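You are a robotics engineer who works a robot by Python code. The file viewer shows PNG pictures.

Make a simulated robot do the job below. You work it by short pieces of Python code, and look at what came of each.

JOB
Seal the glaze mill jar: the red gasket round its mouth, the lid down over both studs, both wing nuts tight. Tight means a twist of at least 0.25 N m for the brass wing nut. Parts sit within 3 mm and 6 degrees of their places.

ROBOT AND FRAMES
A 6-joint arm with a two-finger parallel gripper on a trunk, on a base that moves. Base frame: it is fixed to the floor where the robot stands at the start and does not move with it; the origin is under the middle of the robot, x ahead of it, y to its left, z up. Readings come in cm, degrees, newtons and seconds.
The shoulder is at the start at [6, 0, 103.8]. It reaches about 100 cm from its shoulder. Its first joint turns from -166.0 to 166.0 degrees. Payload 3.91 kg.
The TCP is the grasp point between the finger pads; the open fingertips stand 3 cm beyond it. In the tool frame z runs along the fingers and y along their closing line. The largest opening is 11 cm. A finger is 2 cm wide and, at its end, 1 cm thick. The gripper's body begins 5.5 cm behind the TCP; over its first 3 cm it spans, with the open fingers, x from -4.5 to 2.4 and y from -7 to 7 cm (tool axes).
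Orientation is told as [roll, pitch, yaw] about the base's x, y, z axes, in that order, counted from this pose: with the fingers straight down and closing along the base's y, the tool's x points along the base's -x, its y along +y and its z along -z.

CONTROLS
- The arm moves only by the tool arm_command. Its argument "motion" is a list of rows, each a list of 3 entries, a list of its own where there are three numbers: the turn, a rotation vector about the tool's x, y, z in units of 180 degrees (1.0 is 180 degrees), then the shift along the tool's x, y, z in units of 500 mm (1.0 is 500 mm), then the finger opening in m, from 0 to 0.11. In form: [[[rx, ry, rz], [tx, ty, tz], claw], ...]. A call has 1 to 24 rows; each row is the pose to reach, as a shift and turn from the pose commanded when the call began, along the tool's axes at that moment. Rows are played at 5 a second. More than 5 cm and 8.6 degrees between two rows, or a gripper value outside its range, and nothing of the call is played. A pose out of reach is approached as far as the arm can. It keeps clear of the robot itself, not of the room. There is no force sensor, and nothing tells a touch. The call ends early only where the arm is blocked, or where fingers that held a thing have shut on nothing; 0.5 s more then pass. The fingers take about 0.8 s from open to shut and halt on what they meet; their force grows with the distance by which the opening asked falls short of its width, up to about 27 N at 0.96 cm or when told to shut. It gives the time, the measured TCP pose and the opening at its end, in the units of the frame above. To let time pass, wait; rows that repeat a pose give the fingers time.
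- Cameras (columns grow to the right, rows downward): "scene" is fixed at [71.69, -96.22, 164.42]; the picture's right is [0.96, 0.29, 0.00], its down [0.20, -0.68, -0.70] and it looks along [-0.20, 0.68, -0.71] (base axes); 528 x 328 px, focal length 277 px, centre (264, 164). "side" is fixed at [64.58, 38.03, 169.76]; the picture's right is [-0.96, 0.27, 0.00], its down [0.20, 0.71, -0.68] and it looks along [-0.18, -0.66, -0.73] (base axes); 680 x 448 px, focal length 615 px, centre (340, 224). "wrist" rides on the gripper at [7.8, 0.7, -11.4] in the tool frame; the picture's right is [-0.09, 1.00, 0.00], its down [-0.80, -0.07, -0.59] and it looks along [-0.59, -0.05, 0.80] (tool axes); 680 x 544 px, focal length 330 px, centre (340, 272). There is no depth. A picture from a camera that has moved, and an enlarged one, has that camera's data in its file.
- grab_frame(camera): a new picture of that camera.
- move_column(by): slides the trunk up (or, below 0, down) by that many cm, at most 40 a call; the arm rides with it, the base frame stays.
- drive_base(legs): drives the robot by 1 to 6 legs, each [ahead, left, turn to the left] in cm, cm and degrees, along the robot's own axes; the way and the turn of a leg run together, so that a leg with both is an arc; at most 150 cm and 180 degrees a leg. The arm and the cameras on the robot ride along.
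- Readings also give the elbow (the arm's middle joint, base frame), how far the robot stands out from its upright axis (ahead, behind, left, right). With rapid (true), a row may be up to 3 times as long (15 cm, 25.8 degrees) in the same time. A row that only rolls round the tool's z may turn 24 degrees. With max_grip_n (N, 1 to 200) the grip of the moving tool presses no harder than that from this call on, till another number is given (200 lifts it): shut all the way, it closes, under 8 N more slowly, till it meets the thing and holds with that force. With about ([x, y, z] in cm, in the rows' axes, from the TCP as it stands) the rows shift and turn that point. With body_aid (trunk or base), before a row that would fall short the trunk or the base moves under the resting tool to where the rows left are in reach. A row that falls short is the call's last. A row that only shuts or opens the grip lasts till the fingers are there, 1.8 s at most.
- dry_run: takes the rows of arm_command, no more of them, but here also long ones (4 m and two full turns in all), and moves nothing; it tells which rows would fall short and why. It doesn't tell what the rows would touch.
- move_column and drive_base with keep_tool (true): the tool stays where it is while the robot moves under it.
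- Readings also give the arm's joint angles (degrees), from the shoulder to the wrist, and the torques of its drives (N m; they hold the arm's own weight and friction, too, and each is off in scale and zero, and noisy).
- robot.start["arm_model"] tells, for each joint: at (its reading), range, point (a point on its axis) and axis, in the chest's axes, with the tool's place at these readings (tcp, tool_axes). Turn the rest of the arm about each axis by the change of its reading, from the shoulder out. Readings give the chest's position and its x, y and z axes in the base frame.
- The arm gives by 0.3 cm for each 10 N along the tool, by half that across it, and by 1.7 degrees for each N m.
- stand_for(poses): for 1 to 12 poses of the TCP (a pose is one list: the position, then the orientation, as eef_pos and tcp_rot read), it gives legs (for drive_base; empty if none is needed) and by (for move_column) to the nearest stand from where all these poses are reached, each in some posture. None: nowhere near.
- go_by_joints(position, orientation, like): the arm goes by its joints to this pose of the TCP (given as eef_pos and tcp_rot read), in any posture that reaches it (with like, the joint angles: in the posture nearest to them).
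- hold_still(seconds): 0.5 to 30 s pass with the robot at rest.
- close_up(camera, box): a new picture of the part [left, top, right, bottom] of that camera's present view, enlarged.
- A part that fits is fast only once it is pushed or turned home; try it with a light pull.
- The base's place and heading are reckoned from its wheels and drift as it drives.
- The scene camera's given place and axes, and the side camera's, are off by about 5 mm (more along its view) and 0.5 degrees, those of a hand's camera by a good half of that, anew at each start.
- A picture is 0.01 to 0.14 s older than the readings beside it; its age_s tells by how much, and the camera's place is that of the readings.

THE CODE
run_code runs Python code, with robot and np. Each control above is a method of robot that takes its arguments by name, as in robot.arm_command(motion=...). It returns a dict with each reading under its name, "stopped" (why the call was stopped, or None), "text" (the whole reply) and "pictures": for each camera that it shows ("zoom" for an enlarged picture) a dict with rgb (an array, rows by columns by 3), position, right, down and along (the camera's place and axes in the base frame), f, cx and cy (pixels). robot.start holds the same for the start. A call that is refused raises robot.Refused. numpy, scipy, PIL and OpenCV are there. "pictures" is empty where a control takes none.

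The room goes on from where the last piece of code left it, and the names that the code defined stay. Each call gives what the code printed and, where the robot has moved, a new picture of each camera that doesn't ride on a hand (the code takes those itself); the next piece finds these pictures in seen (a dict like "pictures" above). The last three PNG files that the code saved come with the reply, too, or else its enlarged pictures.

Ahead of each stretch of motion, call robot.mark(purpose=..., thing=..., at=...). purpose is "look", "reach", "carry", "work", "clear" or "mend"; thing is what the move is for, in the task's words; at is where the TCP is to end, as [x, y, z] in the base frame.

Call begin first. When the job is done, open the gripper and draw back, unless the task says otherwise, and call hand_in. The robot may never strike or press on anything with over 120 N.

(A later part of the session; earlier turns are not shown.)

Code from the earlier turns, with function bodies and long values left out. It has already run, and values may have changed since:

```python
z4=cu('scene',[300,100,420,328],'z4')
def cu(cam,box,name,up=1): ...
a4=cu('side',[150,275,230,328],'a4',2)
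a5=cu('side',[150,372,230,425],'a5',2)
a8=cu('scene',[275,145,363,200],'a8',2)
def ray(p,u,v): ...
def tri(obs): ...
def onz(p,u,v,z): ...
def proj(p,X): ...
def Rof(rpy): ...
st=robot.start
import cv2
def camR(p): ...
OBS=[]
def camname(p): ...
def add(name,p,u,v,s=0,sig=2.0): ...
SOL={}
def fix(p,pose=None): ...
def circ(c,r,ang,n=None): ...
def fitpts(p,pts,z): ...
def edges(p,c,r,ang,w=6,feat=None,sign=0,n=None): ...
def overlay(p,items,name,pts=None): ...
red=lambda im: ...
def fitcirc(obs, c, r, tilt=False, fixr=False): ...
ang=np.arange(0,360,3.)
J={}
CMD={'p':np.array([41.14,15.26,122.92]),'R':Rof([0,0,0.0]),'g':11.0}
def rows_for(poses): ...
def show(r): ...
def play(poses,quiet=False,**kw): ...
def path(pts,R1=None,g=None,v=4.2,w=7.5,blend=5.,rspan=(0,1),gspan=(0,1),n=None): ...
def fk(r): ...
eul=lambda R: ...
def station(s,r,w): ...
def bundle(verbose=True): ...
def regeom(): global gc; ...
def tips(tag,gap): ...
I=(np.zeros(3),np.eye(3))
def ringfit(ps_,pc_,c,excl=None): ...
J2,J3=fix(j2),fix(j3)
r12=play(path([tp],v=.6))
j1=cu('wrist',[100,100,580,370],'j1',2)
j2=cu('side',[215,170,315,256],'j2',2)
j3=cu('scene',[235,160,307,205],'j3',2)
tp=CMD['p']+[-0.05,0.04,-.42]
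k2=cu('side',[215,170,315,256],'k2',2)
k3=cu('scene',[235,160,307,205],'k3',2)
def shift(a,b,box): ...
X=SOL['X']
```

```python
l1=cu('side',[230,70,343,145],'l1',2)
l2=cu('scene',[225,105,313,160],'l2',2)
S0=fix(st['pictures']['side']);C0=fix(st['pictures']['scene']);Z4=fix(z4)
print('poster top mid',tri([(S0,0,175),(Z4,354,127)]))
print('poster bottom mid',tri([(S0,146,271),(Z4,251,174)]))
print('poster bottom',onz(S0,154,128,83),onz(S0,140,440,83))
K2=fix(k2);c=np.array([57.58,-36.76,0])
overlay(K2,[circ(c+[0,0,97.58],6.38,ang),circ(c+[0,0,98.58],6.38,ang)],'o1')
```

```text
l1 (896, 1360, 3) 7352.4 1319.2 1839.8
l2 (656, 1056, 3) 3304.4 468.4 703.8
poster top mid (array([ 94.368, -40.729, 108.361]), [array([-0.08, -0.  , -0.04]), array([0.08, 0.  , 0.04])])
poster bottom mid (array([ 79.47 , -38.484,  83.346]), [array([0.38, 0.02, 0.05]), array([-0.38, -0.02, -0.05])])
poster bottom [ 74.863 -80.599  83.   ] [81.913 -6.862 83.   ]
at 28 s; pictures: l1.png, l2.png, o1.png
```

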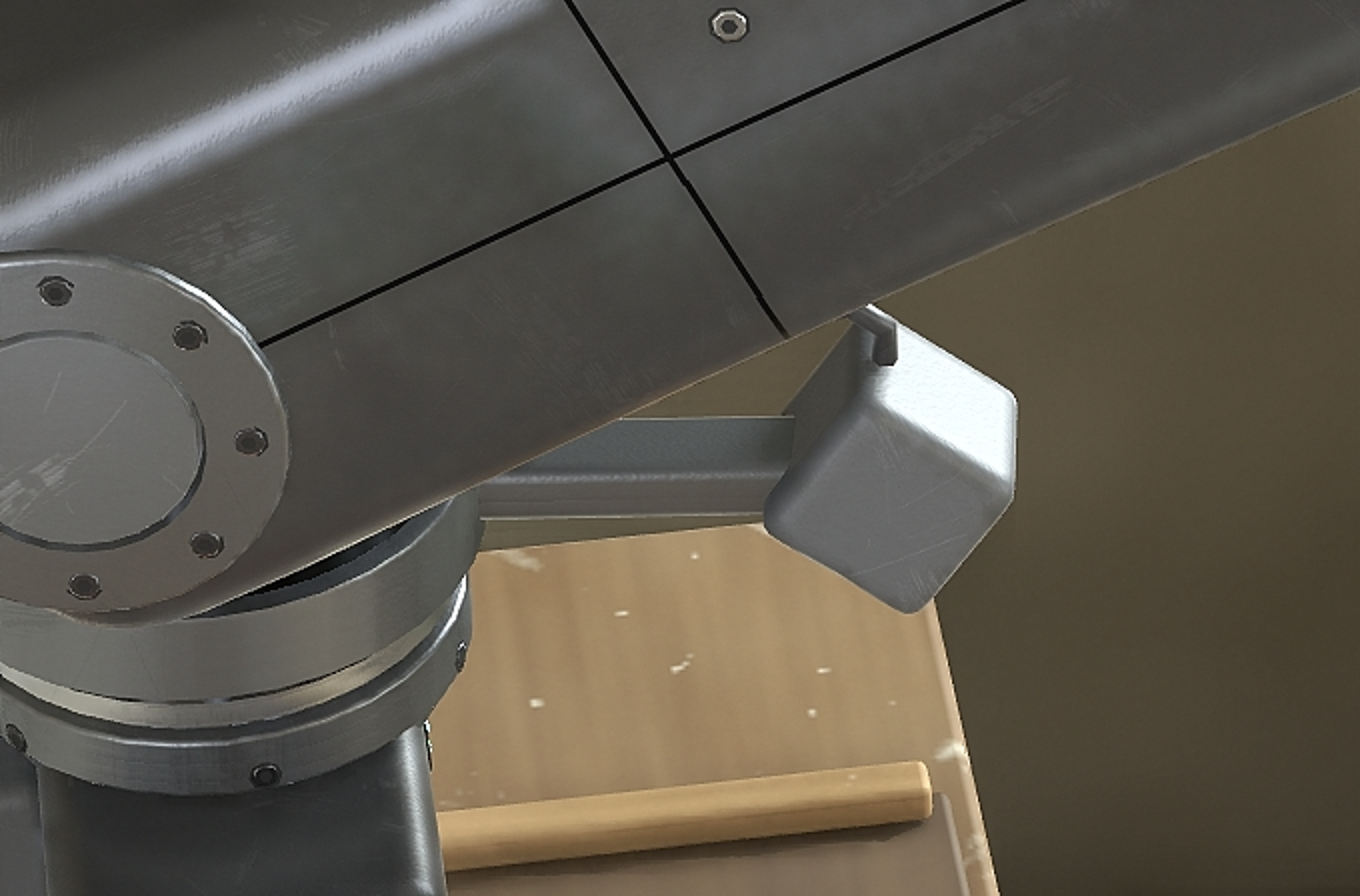

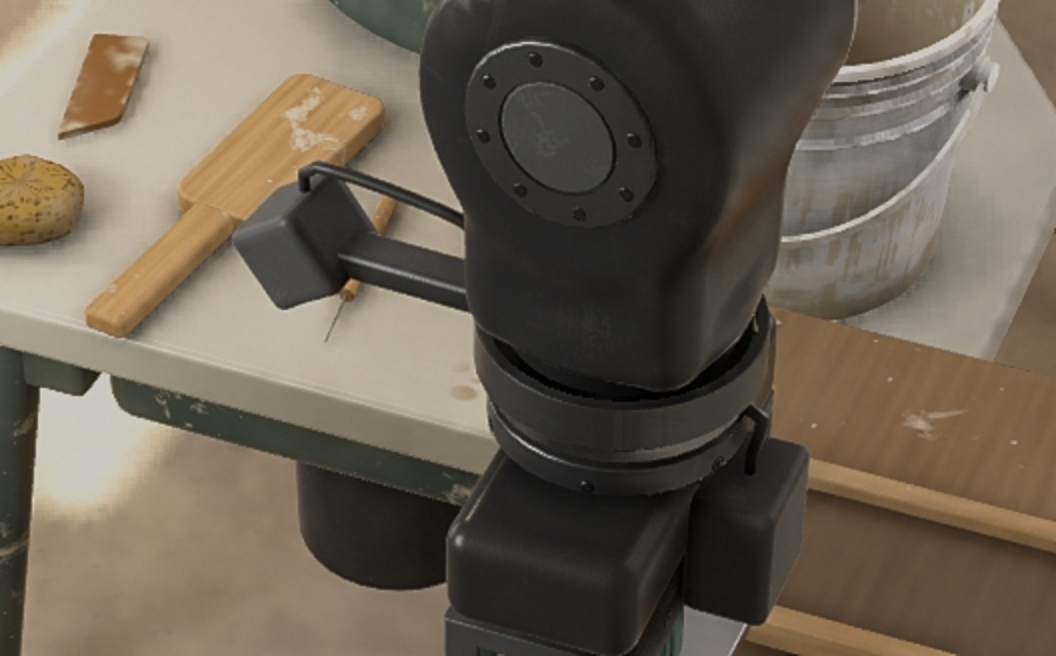

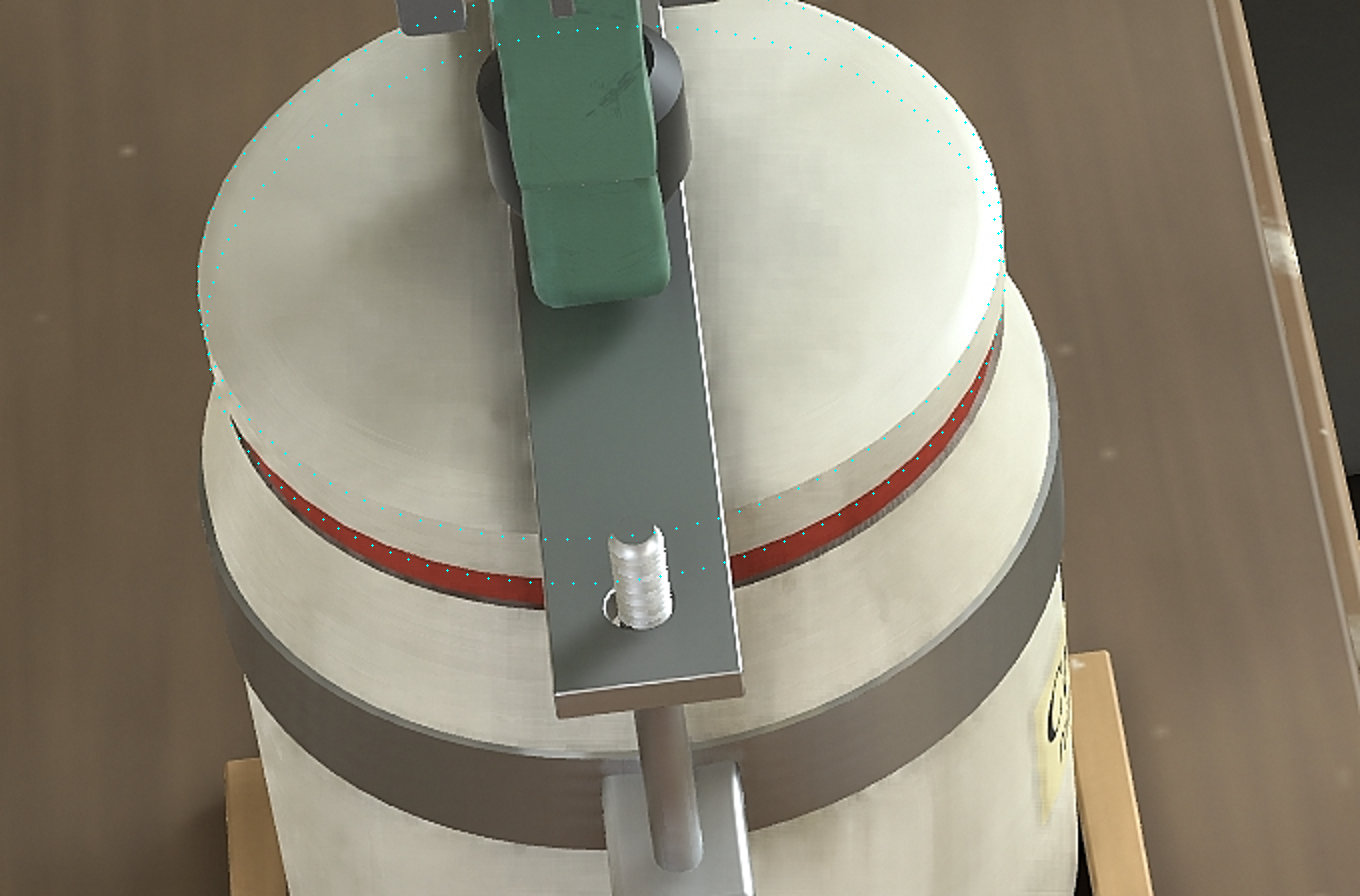

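```python
A4,A5,A8=fix(a4),fix(a5),fix(a8)
print('hub',fitpts(A5,[(546,490),(670,375),(765,455),(635,573)],84.36),'hole',fitpts(A5,[(598,475),(660,417),(708,460),(648,519)],84.41))
for nm,(pa,pb,im) in {'n2':((505,284),(780,580),A5),'n1':((785,246),(510,505),A4)}.items():
    d=onz(im,*pa,85.2)-onz(im,*pb,85.2);print(nm,np.degrees(np.arctan2(d[1],d[0])),np.linalg.norm(d))
p0=CMD['p']+[0,0,.5]
robot.mark(purpose='clear',thing='lid',at=[float(p0[0]),float(p0[1]),107.5])
play([(p0,CMD['R'],0.),(p0,CMD['R'],4.6)])
n2=X['nut2'].copy();yawN=120.;RN=Rof([0,0,yawN]);npos=np.array([n2[0],n2[1],86.42])
robot.mark(purpose='reach',thing='brass wing nut',at=[float(a) for a in npos])
ps=path([[p0[0],p0[1],108.5],[69,-24,107],npos+[0,0,13],npos+[0,0,3]],RN,4.2,blend=4,v=4,w=8.3,rspan=(.07,.95))
print(len(ps))
for p,R_,_ in ps: print(p,eul(R_)[2].round(1))
print(robot.dry_run(motion=rows_for(ps))['text'])
r14=play(ps)
m1=cu('wrist',[250,140,430,284],'m1',2)
m2=cu('side',[140,345,240,425],'m2',2)
m3=cu('scene',[305,142,361,177],'m3',2)
```

```text
hub (array([ 74.268, -10.538]), np.float64(0.955), np.float64(0.004)) hole (array([ 74.279, -10.568]), np.float64(0.486), np.float64(0.004))
n2 -59.86108914361539 4.057255615263105
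n1 -140.30747114467212 3.8972576625782143
t 30.0 pos [57.49, -36.77, 102.75] rot [0.0, 0.1, -5.9] gap 4.55 stopped None
  cmd [ 57.506 -36.703 102.88 ] [ 0.     0.    -5.854] q [12.7, 30.7, 0.0, 84.7, 0.0, 64.5, -6.7] tq [-0.24, -18.05, 0.09, -8.63, -0.81, -0.06, -0.01]
20
[ 57.506 -36.703 103.747] -5.9
[ 57.506 -36.703 105.48 ] -5.9
[ 58.192 -35.945 107.724] 0.0
[ 59.885 -34.073 108.178] 8.0
[ 61.624 -32.152 107.963] 15.9
[ 63.361 -30.231 107.736] 23.9
[ 65.099 -28.311 107.509] 31.8
[ 66.826 -26.383 107.266] 39.8
[ 68.369 -24.354 106.77 ] 47.7
[ 69.609 -22.233 105.929] 55.6
[ 70.537 -20.089 104.794] 63.6
[ 71.379 -17.946 103.585] 71.5
[ 72.22  -15.804 102.376] 79.5
[ 73.061 -13.665 101.161] 87.4
[ 73.79  -11.808  99.519] 95.4
[ 74.204 -10.755  97.204] 103.3
[ 74.279 -10.564  94.62 ] 111.3
[ 74.279 -10.564  92.02 ] 119.2
[ 74.279 -10.564  90.287] 120.0
[ 74.279 -10.564  89.42 ] 120.0
every row is in reach
t 34.5 pos [74.42, -10.5, 89.24] rot [0.0, 0.0, 120.0] gap 4.27 stopped None
  cmd [ 74.279 -10.564  89.42 ] [  0.   0. 120.] q [-14.2, 57.1, 0.0, 61.3, 0.0, 61.5, -105.5] tq [-0.21, -27.35, 0.3, -7.88, -0.84, -0.12, 0.06]
m1 (1088, 1360, 3) 2489.6 680.0 997.4
m2 (896, 1360, 3) 6892.8 2360.0 -1355.2
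m3 (656, 1056, 3) 5192.8 -765.2 412.4
at 34 s; pictures: scene, side, m1.png, m2.png, m3.png
```

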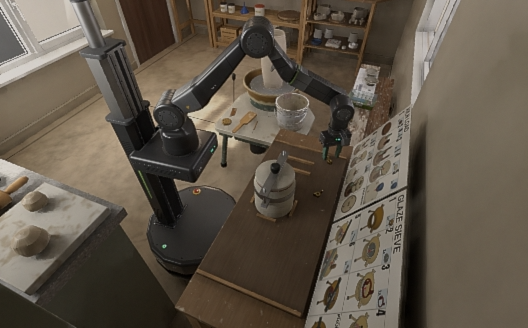

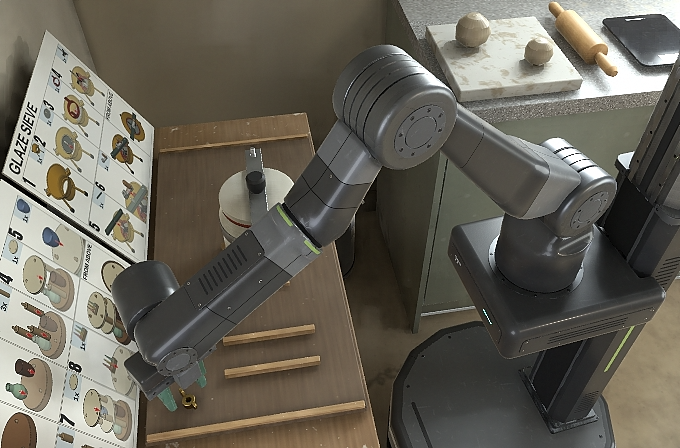

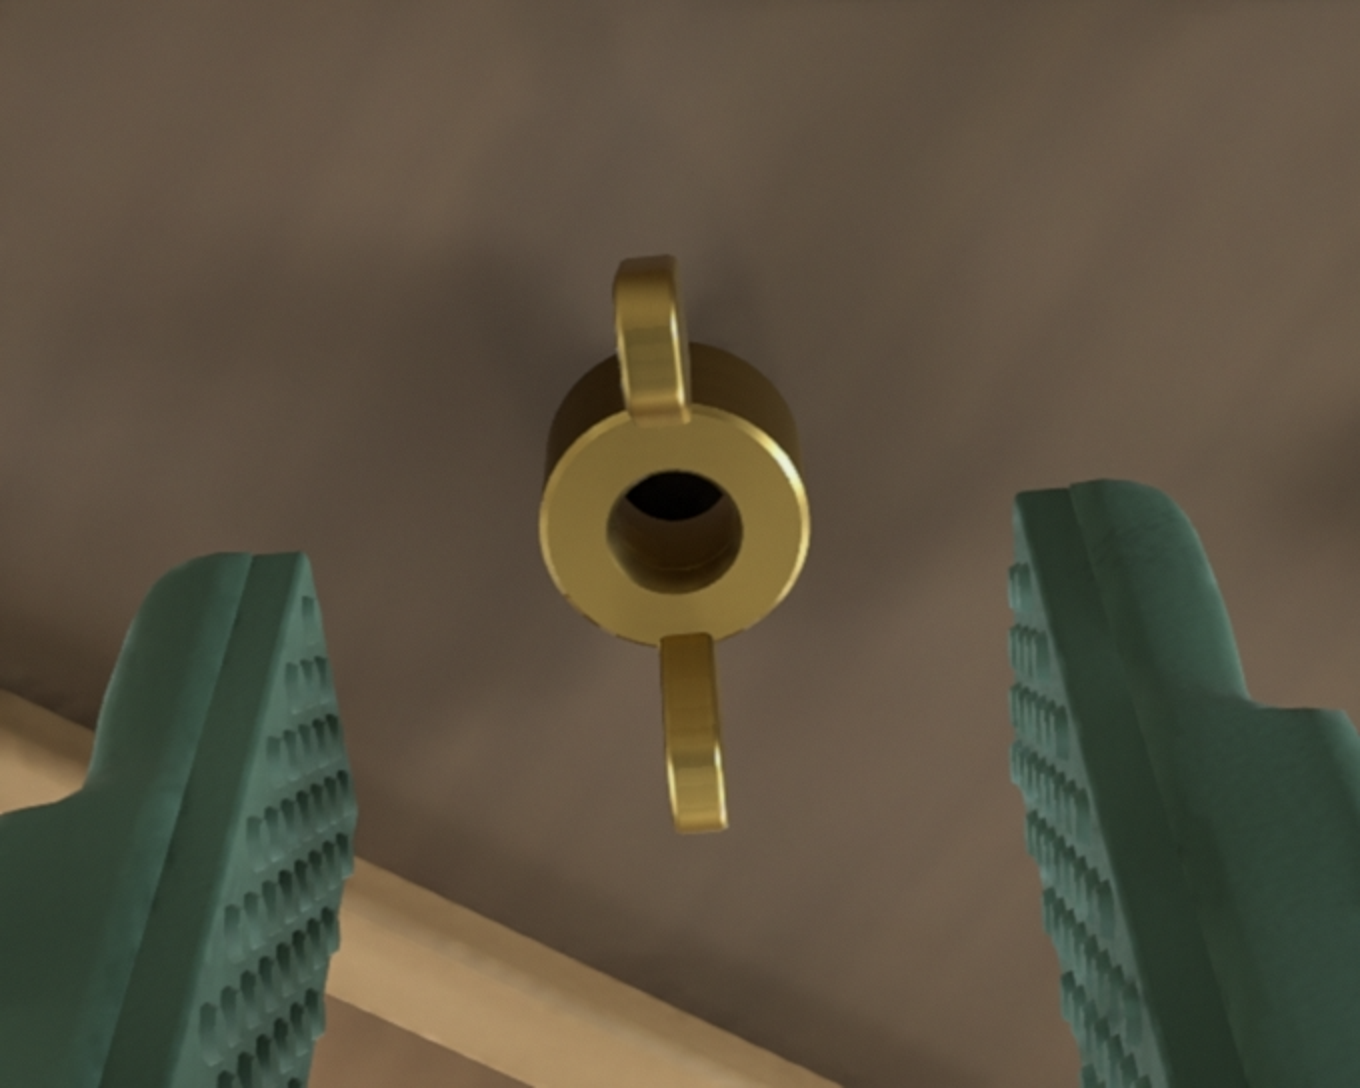

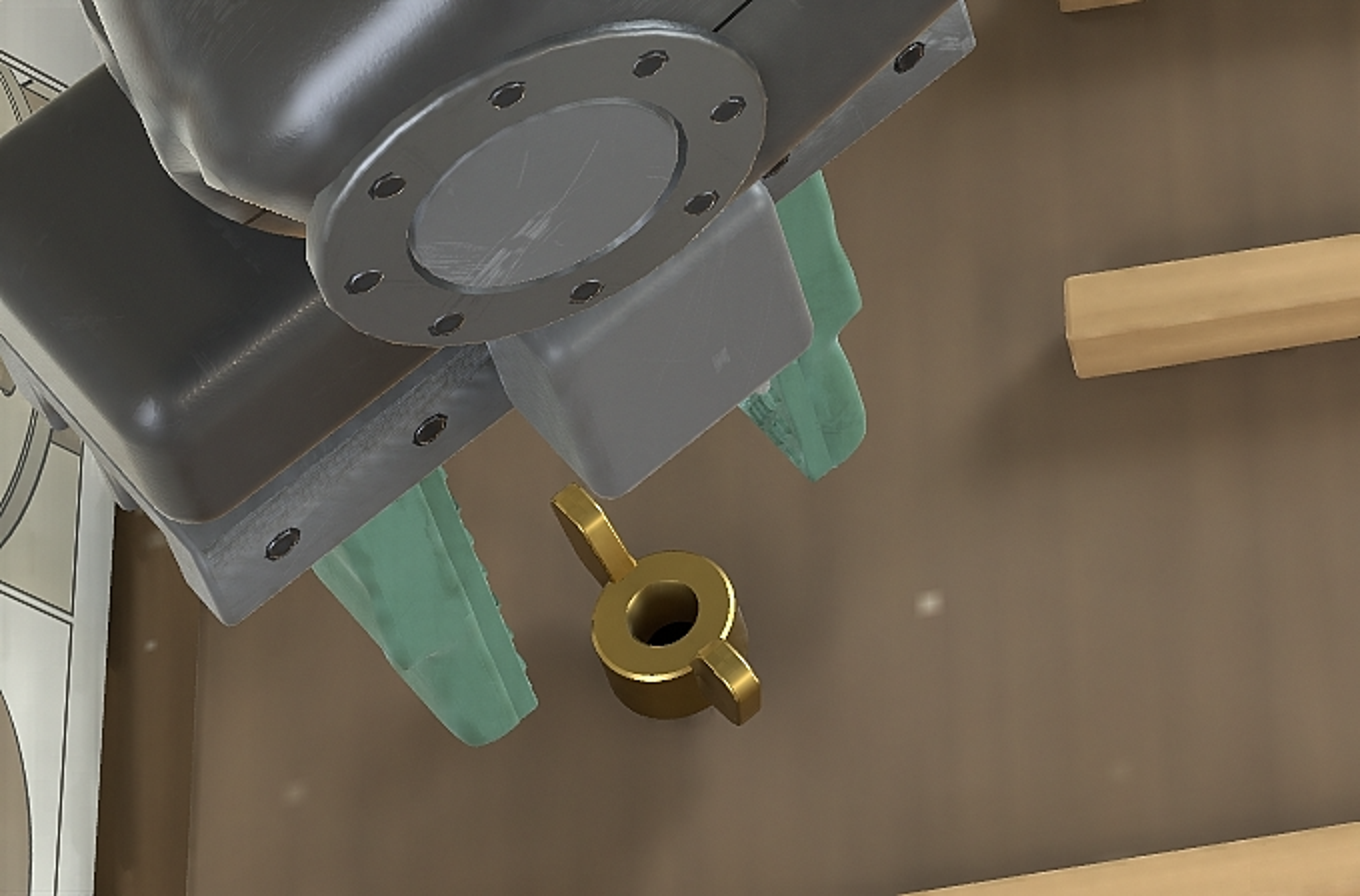

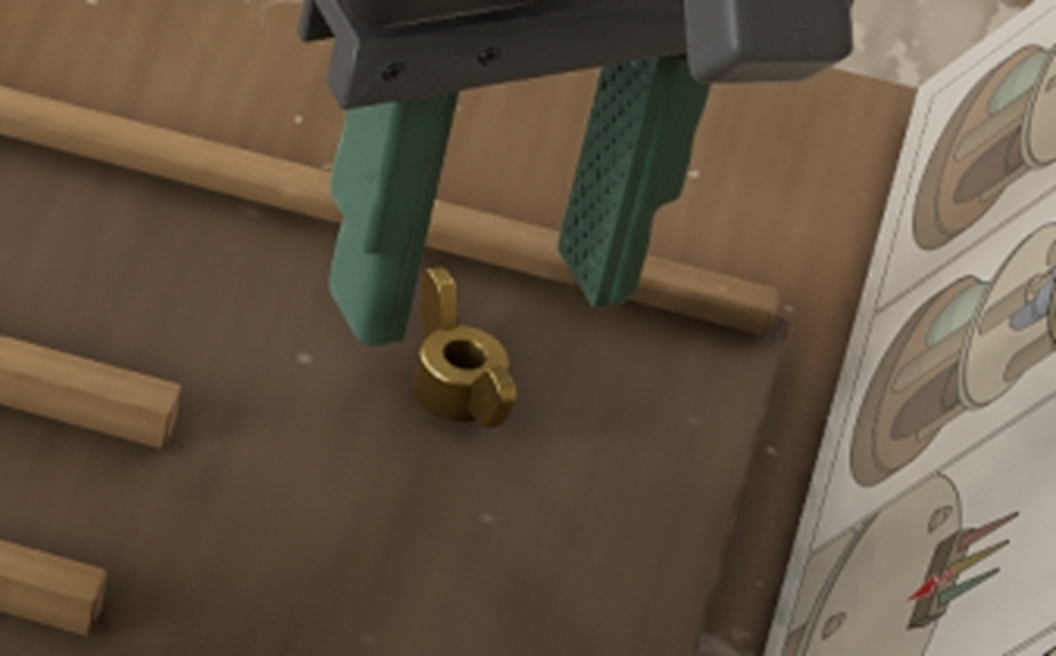

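```python
station(14,r14,m1);tips('y',4.27)
add('nut2',m1,675,532,14);add('y+-',m1,305,552,14,3);add('y++',m1,1016,493,14,3)
add('y--',m2,537,708,14,3);add('y-+',m2,816,482,14,3)
add('y++',m3,403,339,14);add('y+-',m3,593,307,14);add('y--',m3,558,248,14)
bundle(False);X=SOL['X'];pS,RS=SOL['S'][14]
print(SOL['x'][:21]);print(pS,eul(RS),X['nut2'],RS.T@(X['nut2']-pS),X['tab1'],X['studA'],X['studB'])
```

```text
read [ 74.42 -10.5   89.24] [  0.   0. 120.]
fk [ 74.274 -10.592  89.198] [ -0.015  -0.008 119.984]
cam [ 74.213 -10.475  89.324] [  0.176  -0.044 119.937]
[-0.125 -0.154  0.251 -0.002  0.088  0.263 -0.461 -0.116  0.101  0.171
  0.067  0.116 -0.098 -0.032  0.043 -0.192  0.39   0.248 -0.022  0.087
  0.006]
[ 74.308 -10.546  89.277] [  0.065  -0.014 119.969] [ 74.28  -10.551  84.4  ] [-0.008  0.022  4.877] [ 70.917 -10.407  83.186] [ 58.441 -27.959 101.255] [ 56.649 -45.464 101.25 ]
at 34 s; pictures: none, as the robot has not moved
```

```python
npos=CMD['p']+[-0.02,0,-2.89]
r15=play(path([npos],g=3.2,v=1.1)+[(npos,RN,3.2),(npos,RN,0.)])
o1=cu('wrist',[250,150,430,294],'o1',2)
o2=cu('side',[140,345,240,425],'o2',2)
o3=cu('scene',[305,142,361,177],'o3',2)
```

```text
t 36.2 pos [74.39, -10.55, 86.36] rot [0.3, 0.0, 120.0] gap 1.83 stopped None
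  cmd [ 74.259 -10.564  86.53 ] [  0.   0. 120.] q [-14.3, 59.5, 0.0, 61.7, -0.1, 59.0, -105.4] tq [-0.01, -27.19, 0.13, -7.64, -0.83, -0.03, -0.02]
o1 (1088, 1360, 3) 2489.6 680.0 921.8
o2 (896, 1360, 3) 6892.8 2360.0 -1355.2
o3 (656, 1056, 3) 5192.8 -765.2 412.4
at 36 s; pictures: scene, side, o1.png, o2.png, o3.png
```

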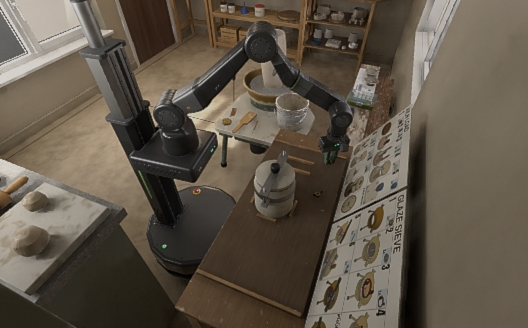

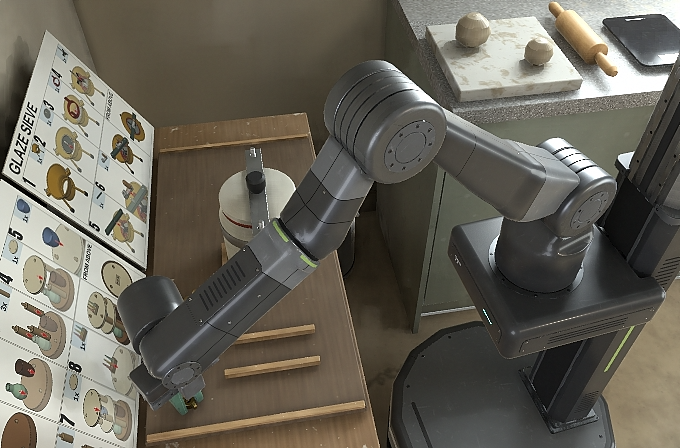

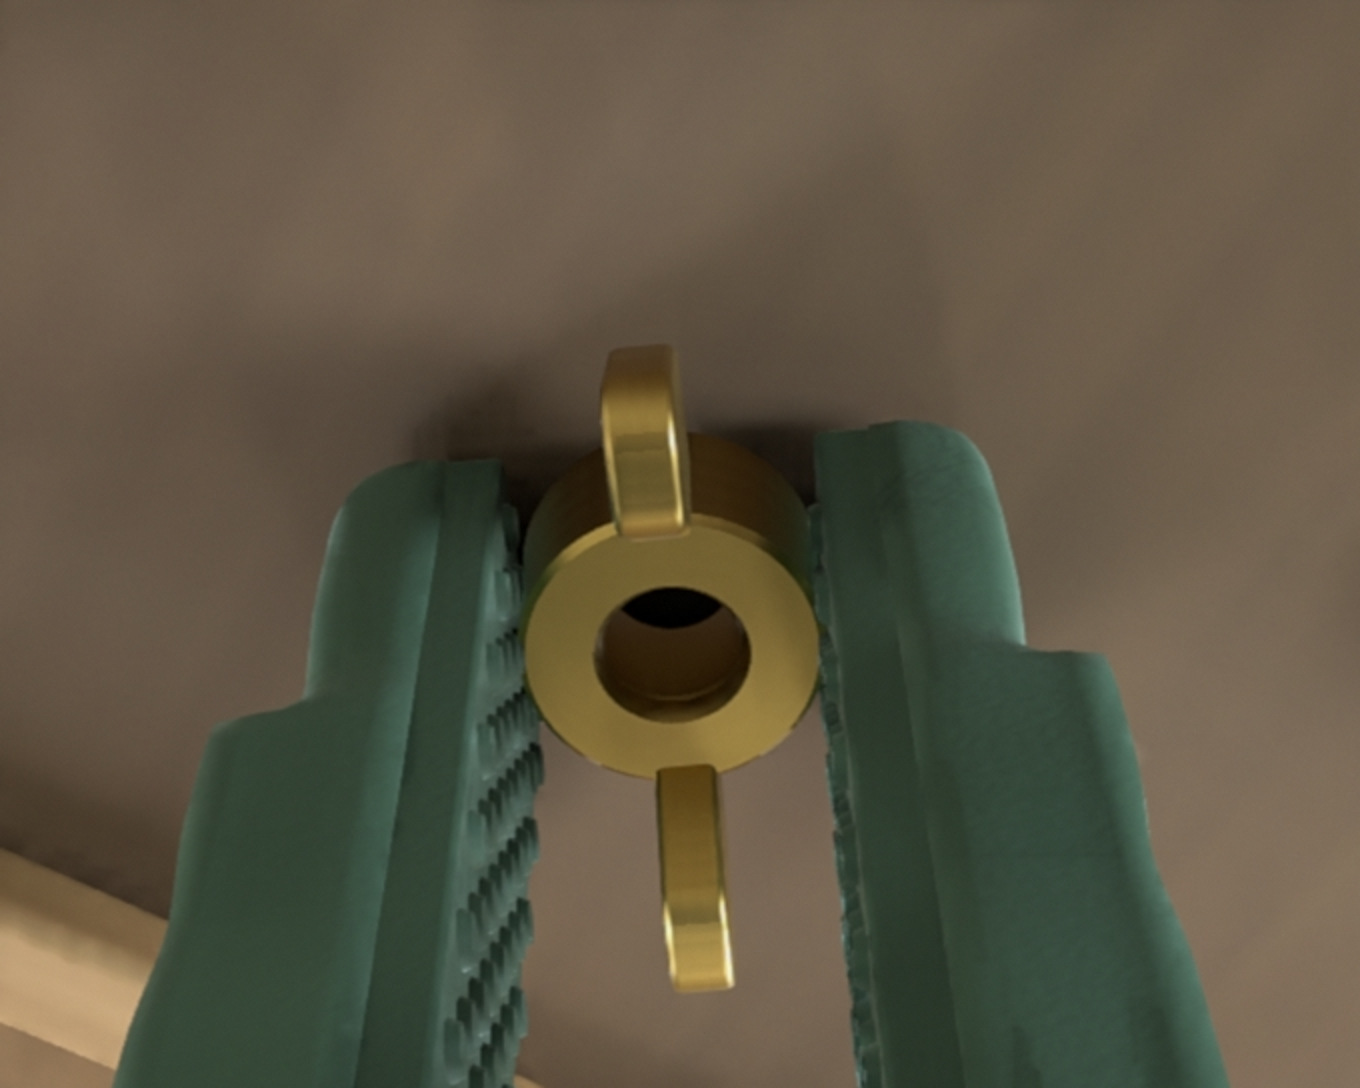

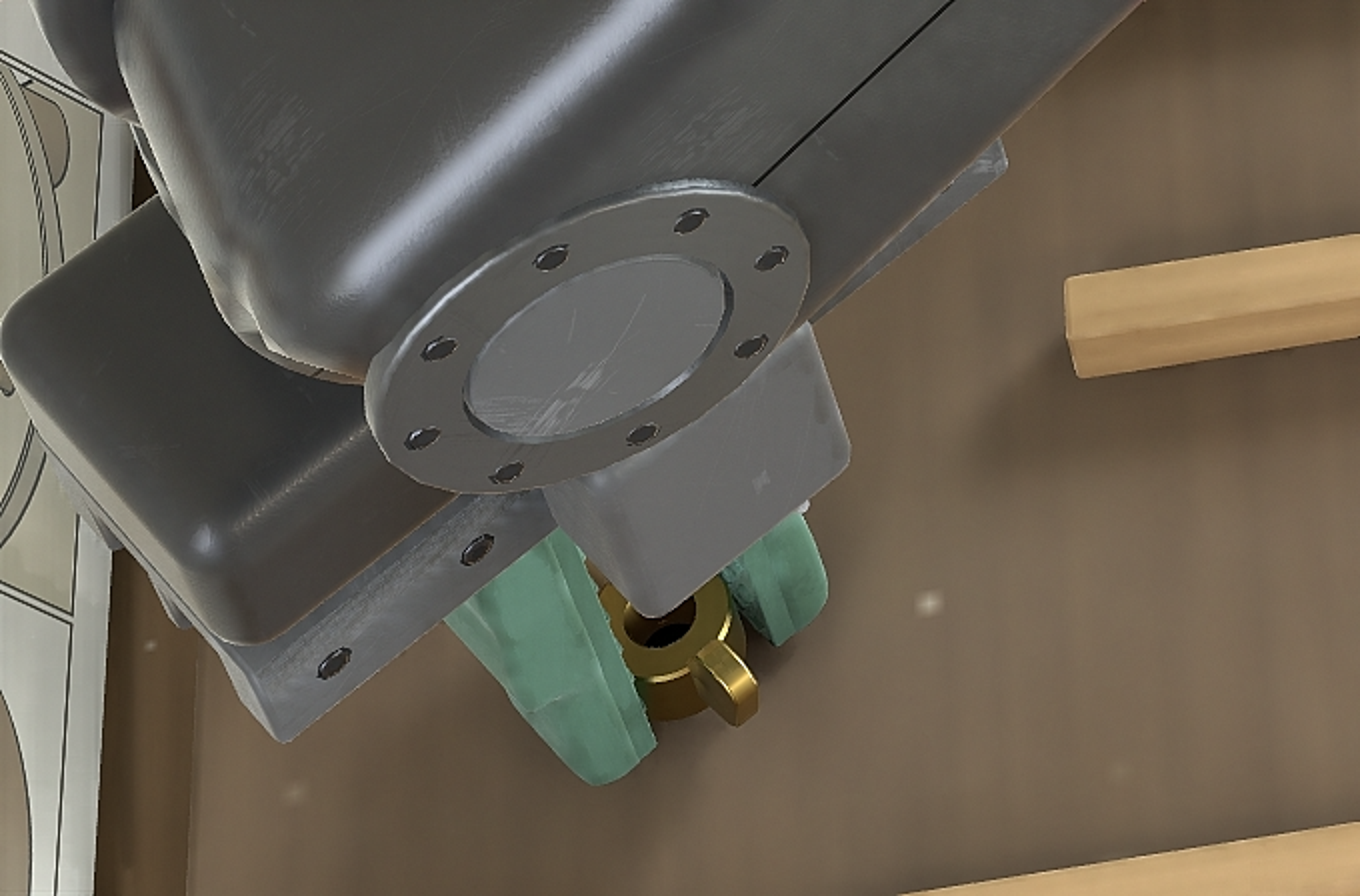

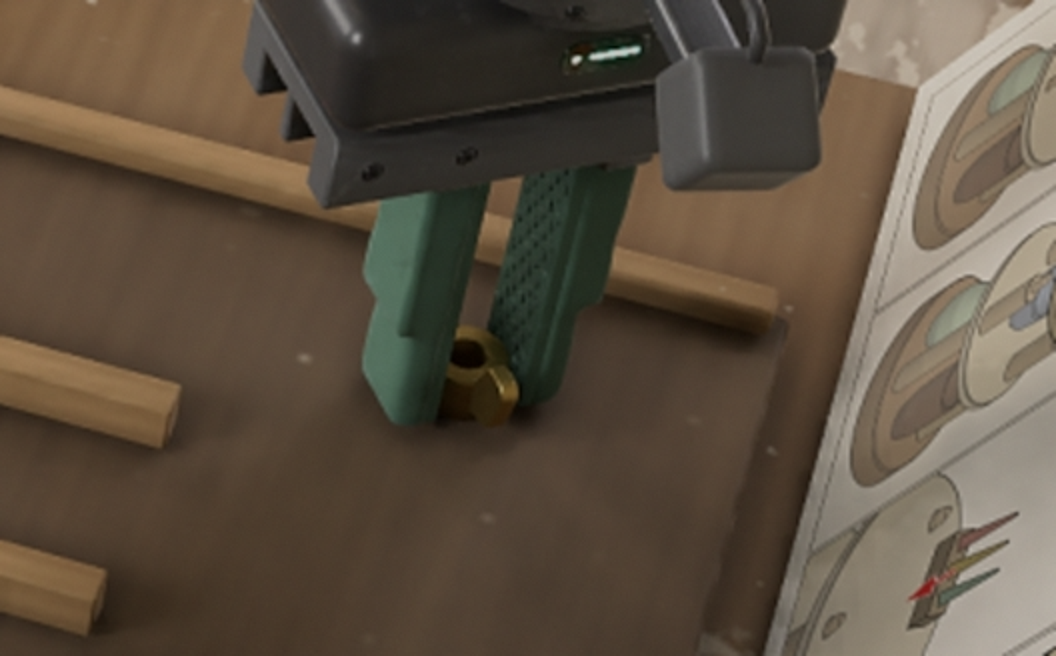

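```python
nutref=o1
O1=fix(o1,I);print([onz(O1,672,655,z) for z in(1.9,2.0,2.1)])
sA=X['studA'].copy();yaw0=160.
robot.mark(purpose='carry',thing='brass wing nut',at=[float(sA[0]),float(sA[1]),103.8])
ps=path([[npos[0]-.5,npos[1]-.5,99],[65,-21,108],[sA[0],sA[1],108],[sA[0],sA[1],105.0]],Rof([0,0,yaw0]),blend=5,v=3.6,rspan=(.12,.9))
for p,R_,_ in ps: print(p,eul(R_)[2].round(1))
print(robot.dry_run(motion=rows_for(ps))['text'])
r16=play(ps)
p1_=cu('wrist',[190,90,490,330],'p1',2)
p2_=cu('side',[222,192,302,245],'p2',2)
p3_=cu('scene',[255,135,311,170],'p3',2)
```

```text
[array([0.134, 0.003, 1.9  ]), array([ 0.075, -0.002,  2.   ]), array([ 0.017, -0.007,  2.1  ])]
[ 74.212 -10.612  87.716] 120.0
[ 74.117 -10.707  90.087] 120.0
[ 73.974 -10.849  93.644] 123.2
[ 73.532 -11.334  97.131] 127.8
[ 72.304 -12.717 100.148] 132.5
[ 70.473 -14.792 102.376] 137.2
[ 68.524 -17.002 104.379] 141.8
[ 66.526 -19.258 106.274] 146.5
[ 64.291 -21.719 107.534] 151.1
[ 61.89  -24.299 107.995] 155.8
[ 59.461 -26.877 107.704] 160.0
[ 58.441 -27.959 106.188] 160.0
[ 58.441 -27.959 105.   ] 160.0
every row is in reach
t 39.2 pos [58.4, -27.89, 104.99] rot [0.2, 0.1, 160.0] gap 1.83 stopped None
  cmd [ 58.441 -27.959 105.   ] [  0.   0. 160.] q [1.9, 27.6, 0.0, 85.6, -0.2, 66.7, -161.5] tq [-0.5, -16.75, 0.14, -8.71, -0.95, -0.13, 0.07]
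p1 (1088, 1360, 3) 1493.8 680.0 825.0
p2 (896, 1360, 3) 10404.4 1998.6 541.0
p3 (656, 1056, 3) 5192.8 171.8 543.6
at 39 s; pictures: scene, side, p1.png, p2.png, p3.png
```

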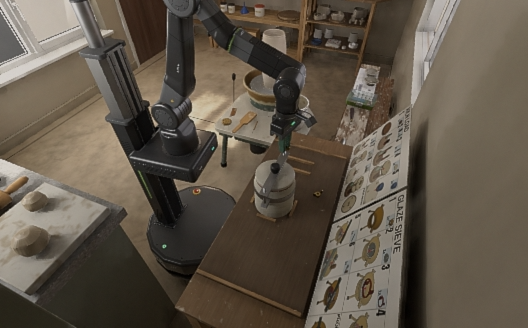

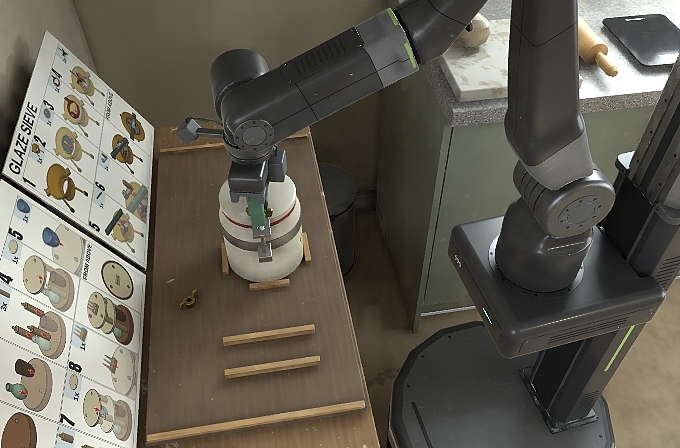

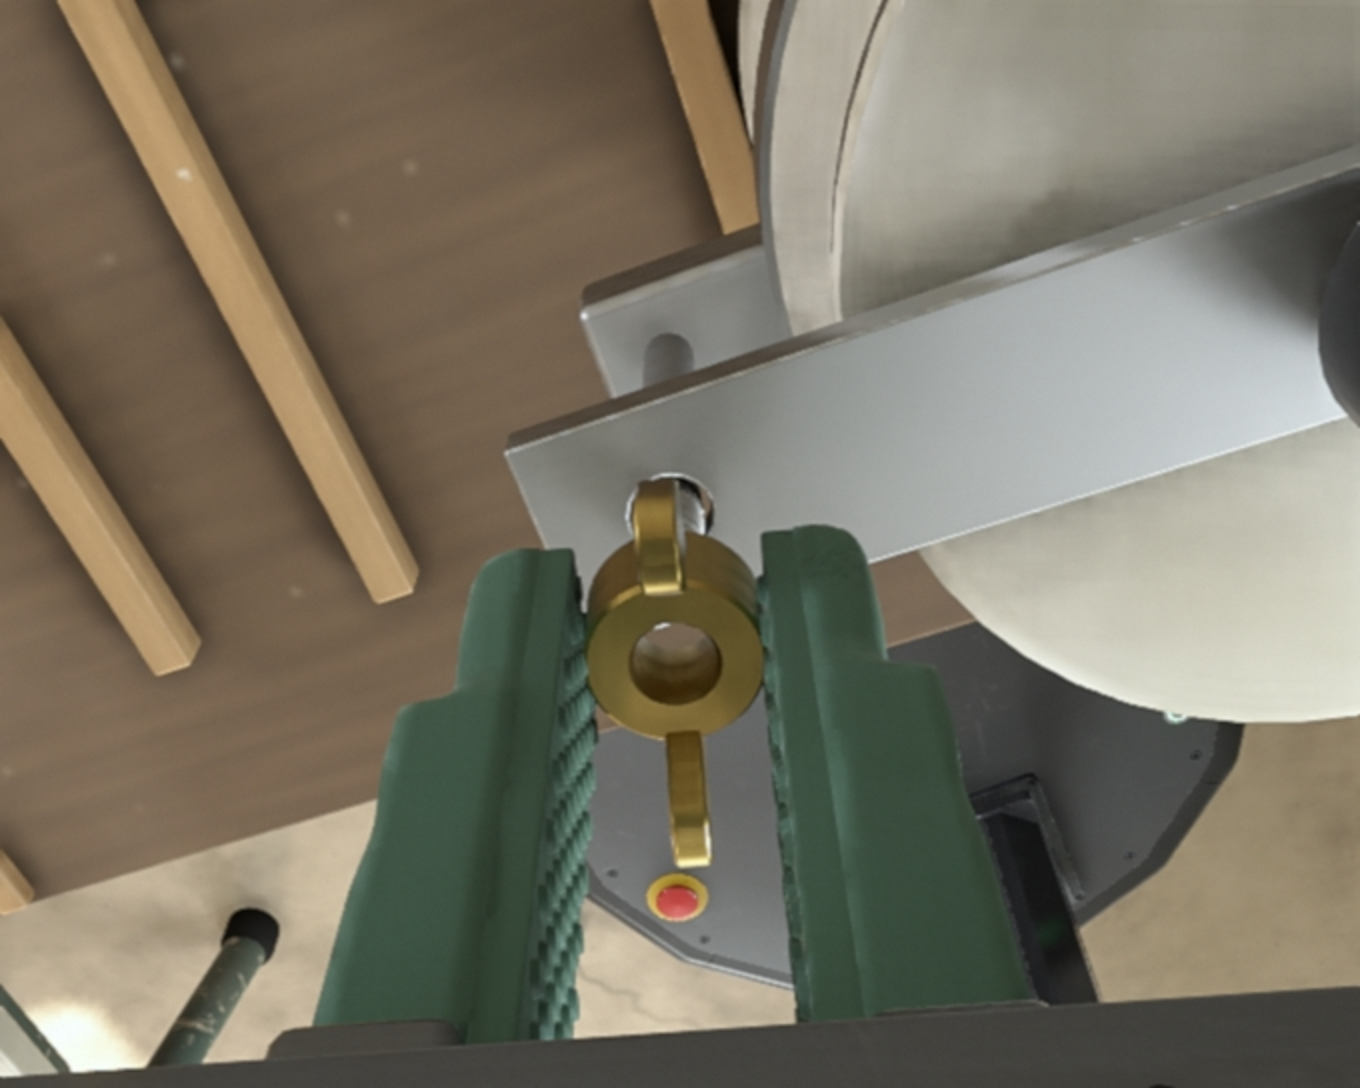

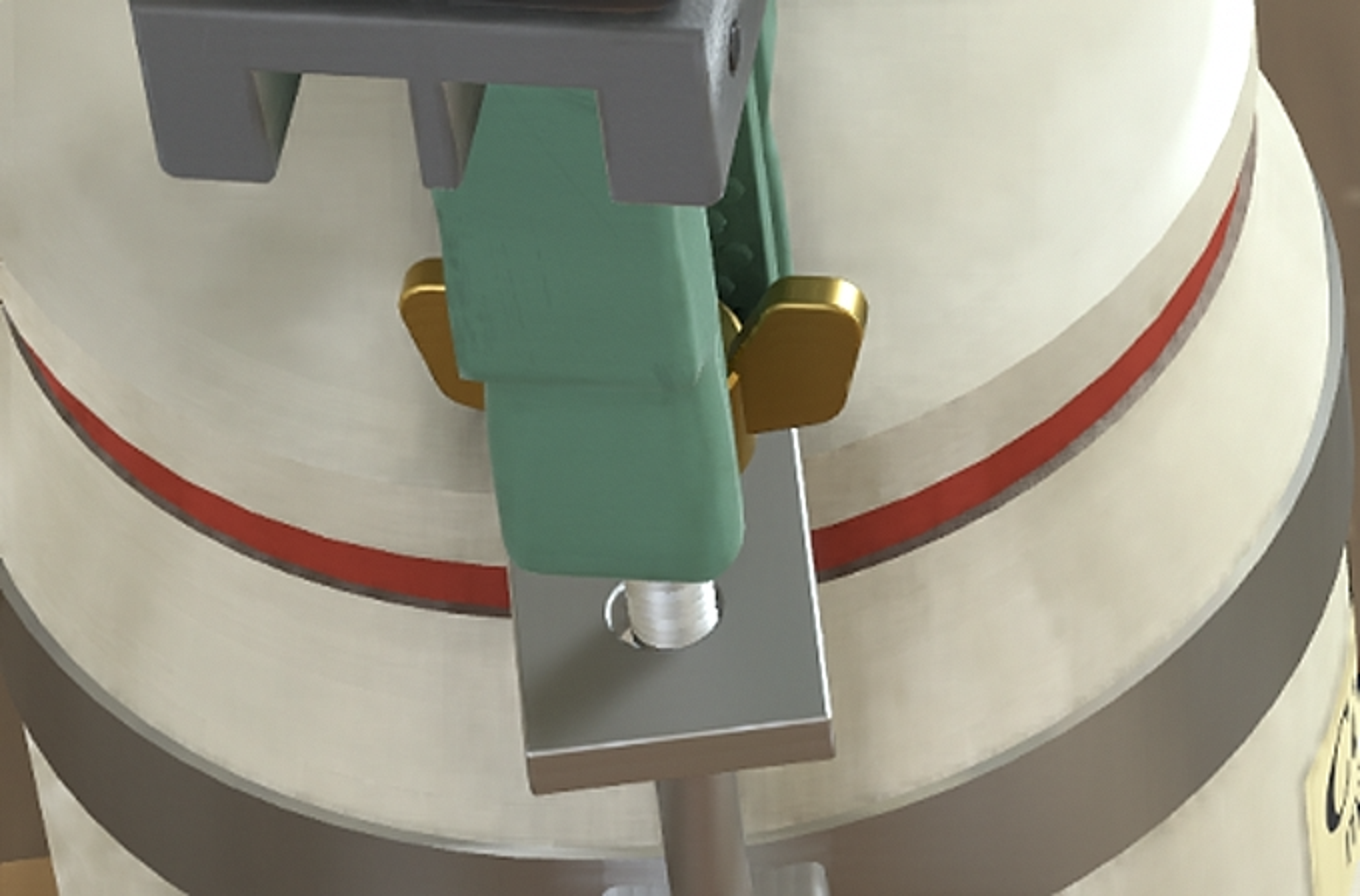

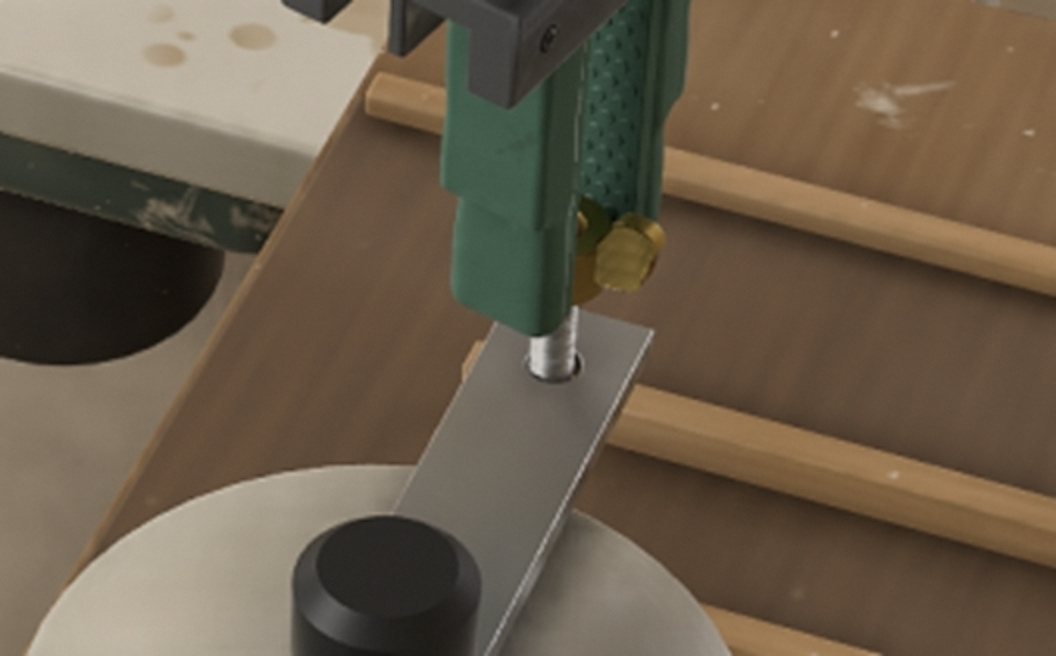

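```python
station(16,r16,p1_);tips('z',1.83)
add('Db',p1_,505,453,16);add('Db',p3_,653,331);add('Db',p2_,527,754,sig=3);add('spot2',p1_,184,174,16)
add('z+-',p1_,572,549,16);add('z++',p1_,762,534,16)
add('K2',p3_,388,563)
OBS.pop()
bundle(False);X=SOL['X'];pS,RS=SOL['S'][16]
print(pS,eul(RS),'stud in tool',RS.T@(X['studA']-pS),X['Db'],X['studA'])
P1=fix(p1_,I);print(onz(P1,675.5,664,2.0))
P2,P3=fix(p2_),fix(p3_)
# wing ends in the side picture
for z in(103.6,103.7,103.8): print(z,(onz(P2,402,283,z)+onz(P2,865,303,z))/2-X['studA'])
nt=pS+RS@np.array([.07,0,2.0])
wing=lambda c,R_:np.array([c+R_@np.array([s*a,b,-h]) for s in(-1,1) for b in(-.18,.18) for a,h in((2.1,.7),(1.5,.9),(1.8,-.5))])
its=[circ(nt,.955,ang[::3]),circ(nt-[0,0,1.2],.955,ang[::3]),circ(X['studA']-[0,0,1.65],.38,ang[::6]),wing(nt,RS)]
overlay(P2,its,'o2');overlay(P3,its,'o3');overlay(fix(p1_,16),its+[circ(X['studA'],.28,ang[::6]),circ(X['studA']-[0,0,7.25],.38,ang[::6])],'o1')
```

```text
read [ 58.4  -27.89 104.99] [  0.2   0.1 160. ]
fk [ 58.409 -28.045 104.992] [  0.139   0.093 159.962]
cam [ 58.375 -27.917 104.915] [  0.368   0.007 159.84 ]
[ 58.36  -27.938 104.976] [  0.223   0.044 159.945] stud in tool [ 0.084 -0.018  3.725] [ 60.047 -26.571  99.612] [ 58.443 -27.964 101.251]
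[0.089 0.003 2.   ]
103.6 [-0.054 -0.16   2.349]
103.7 [-0.046 -0.06   2.449]
103.8 [-0.037  0.04   2.549]
at 39 s; pictures: o2.png, o3.png, o1.png
```

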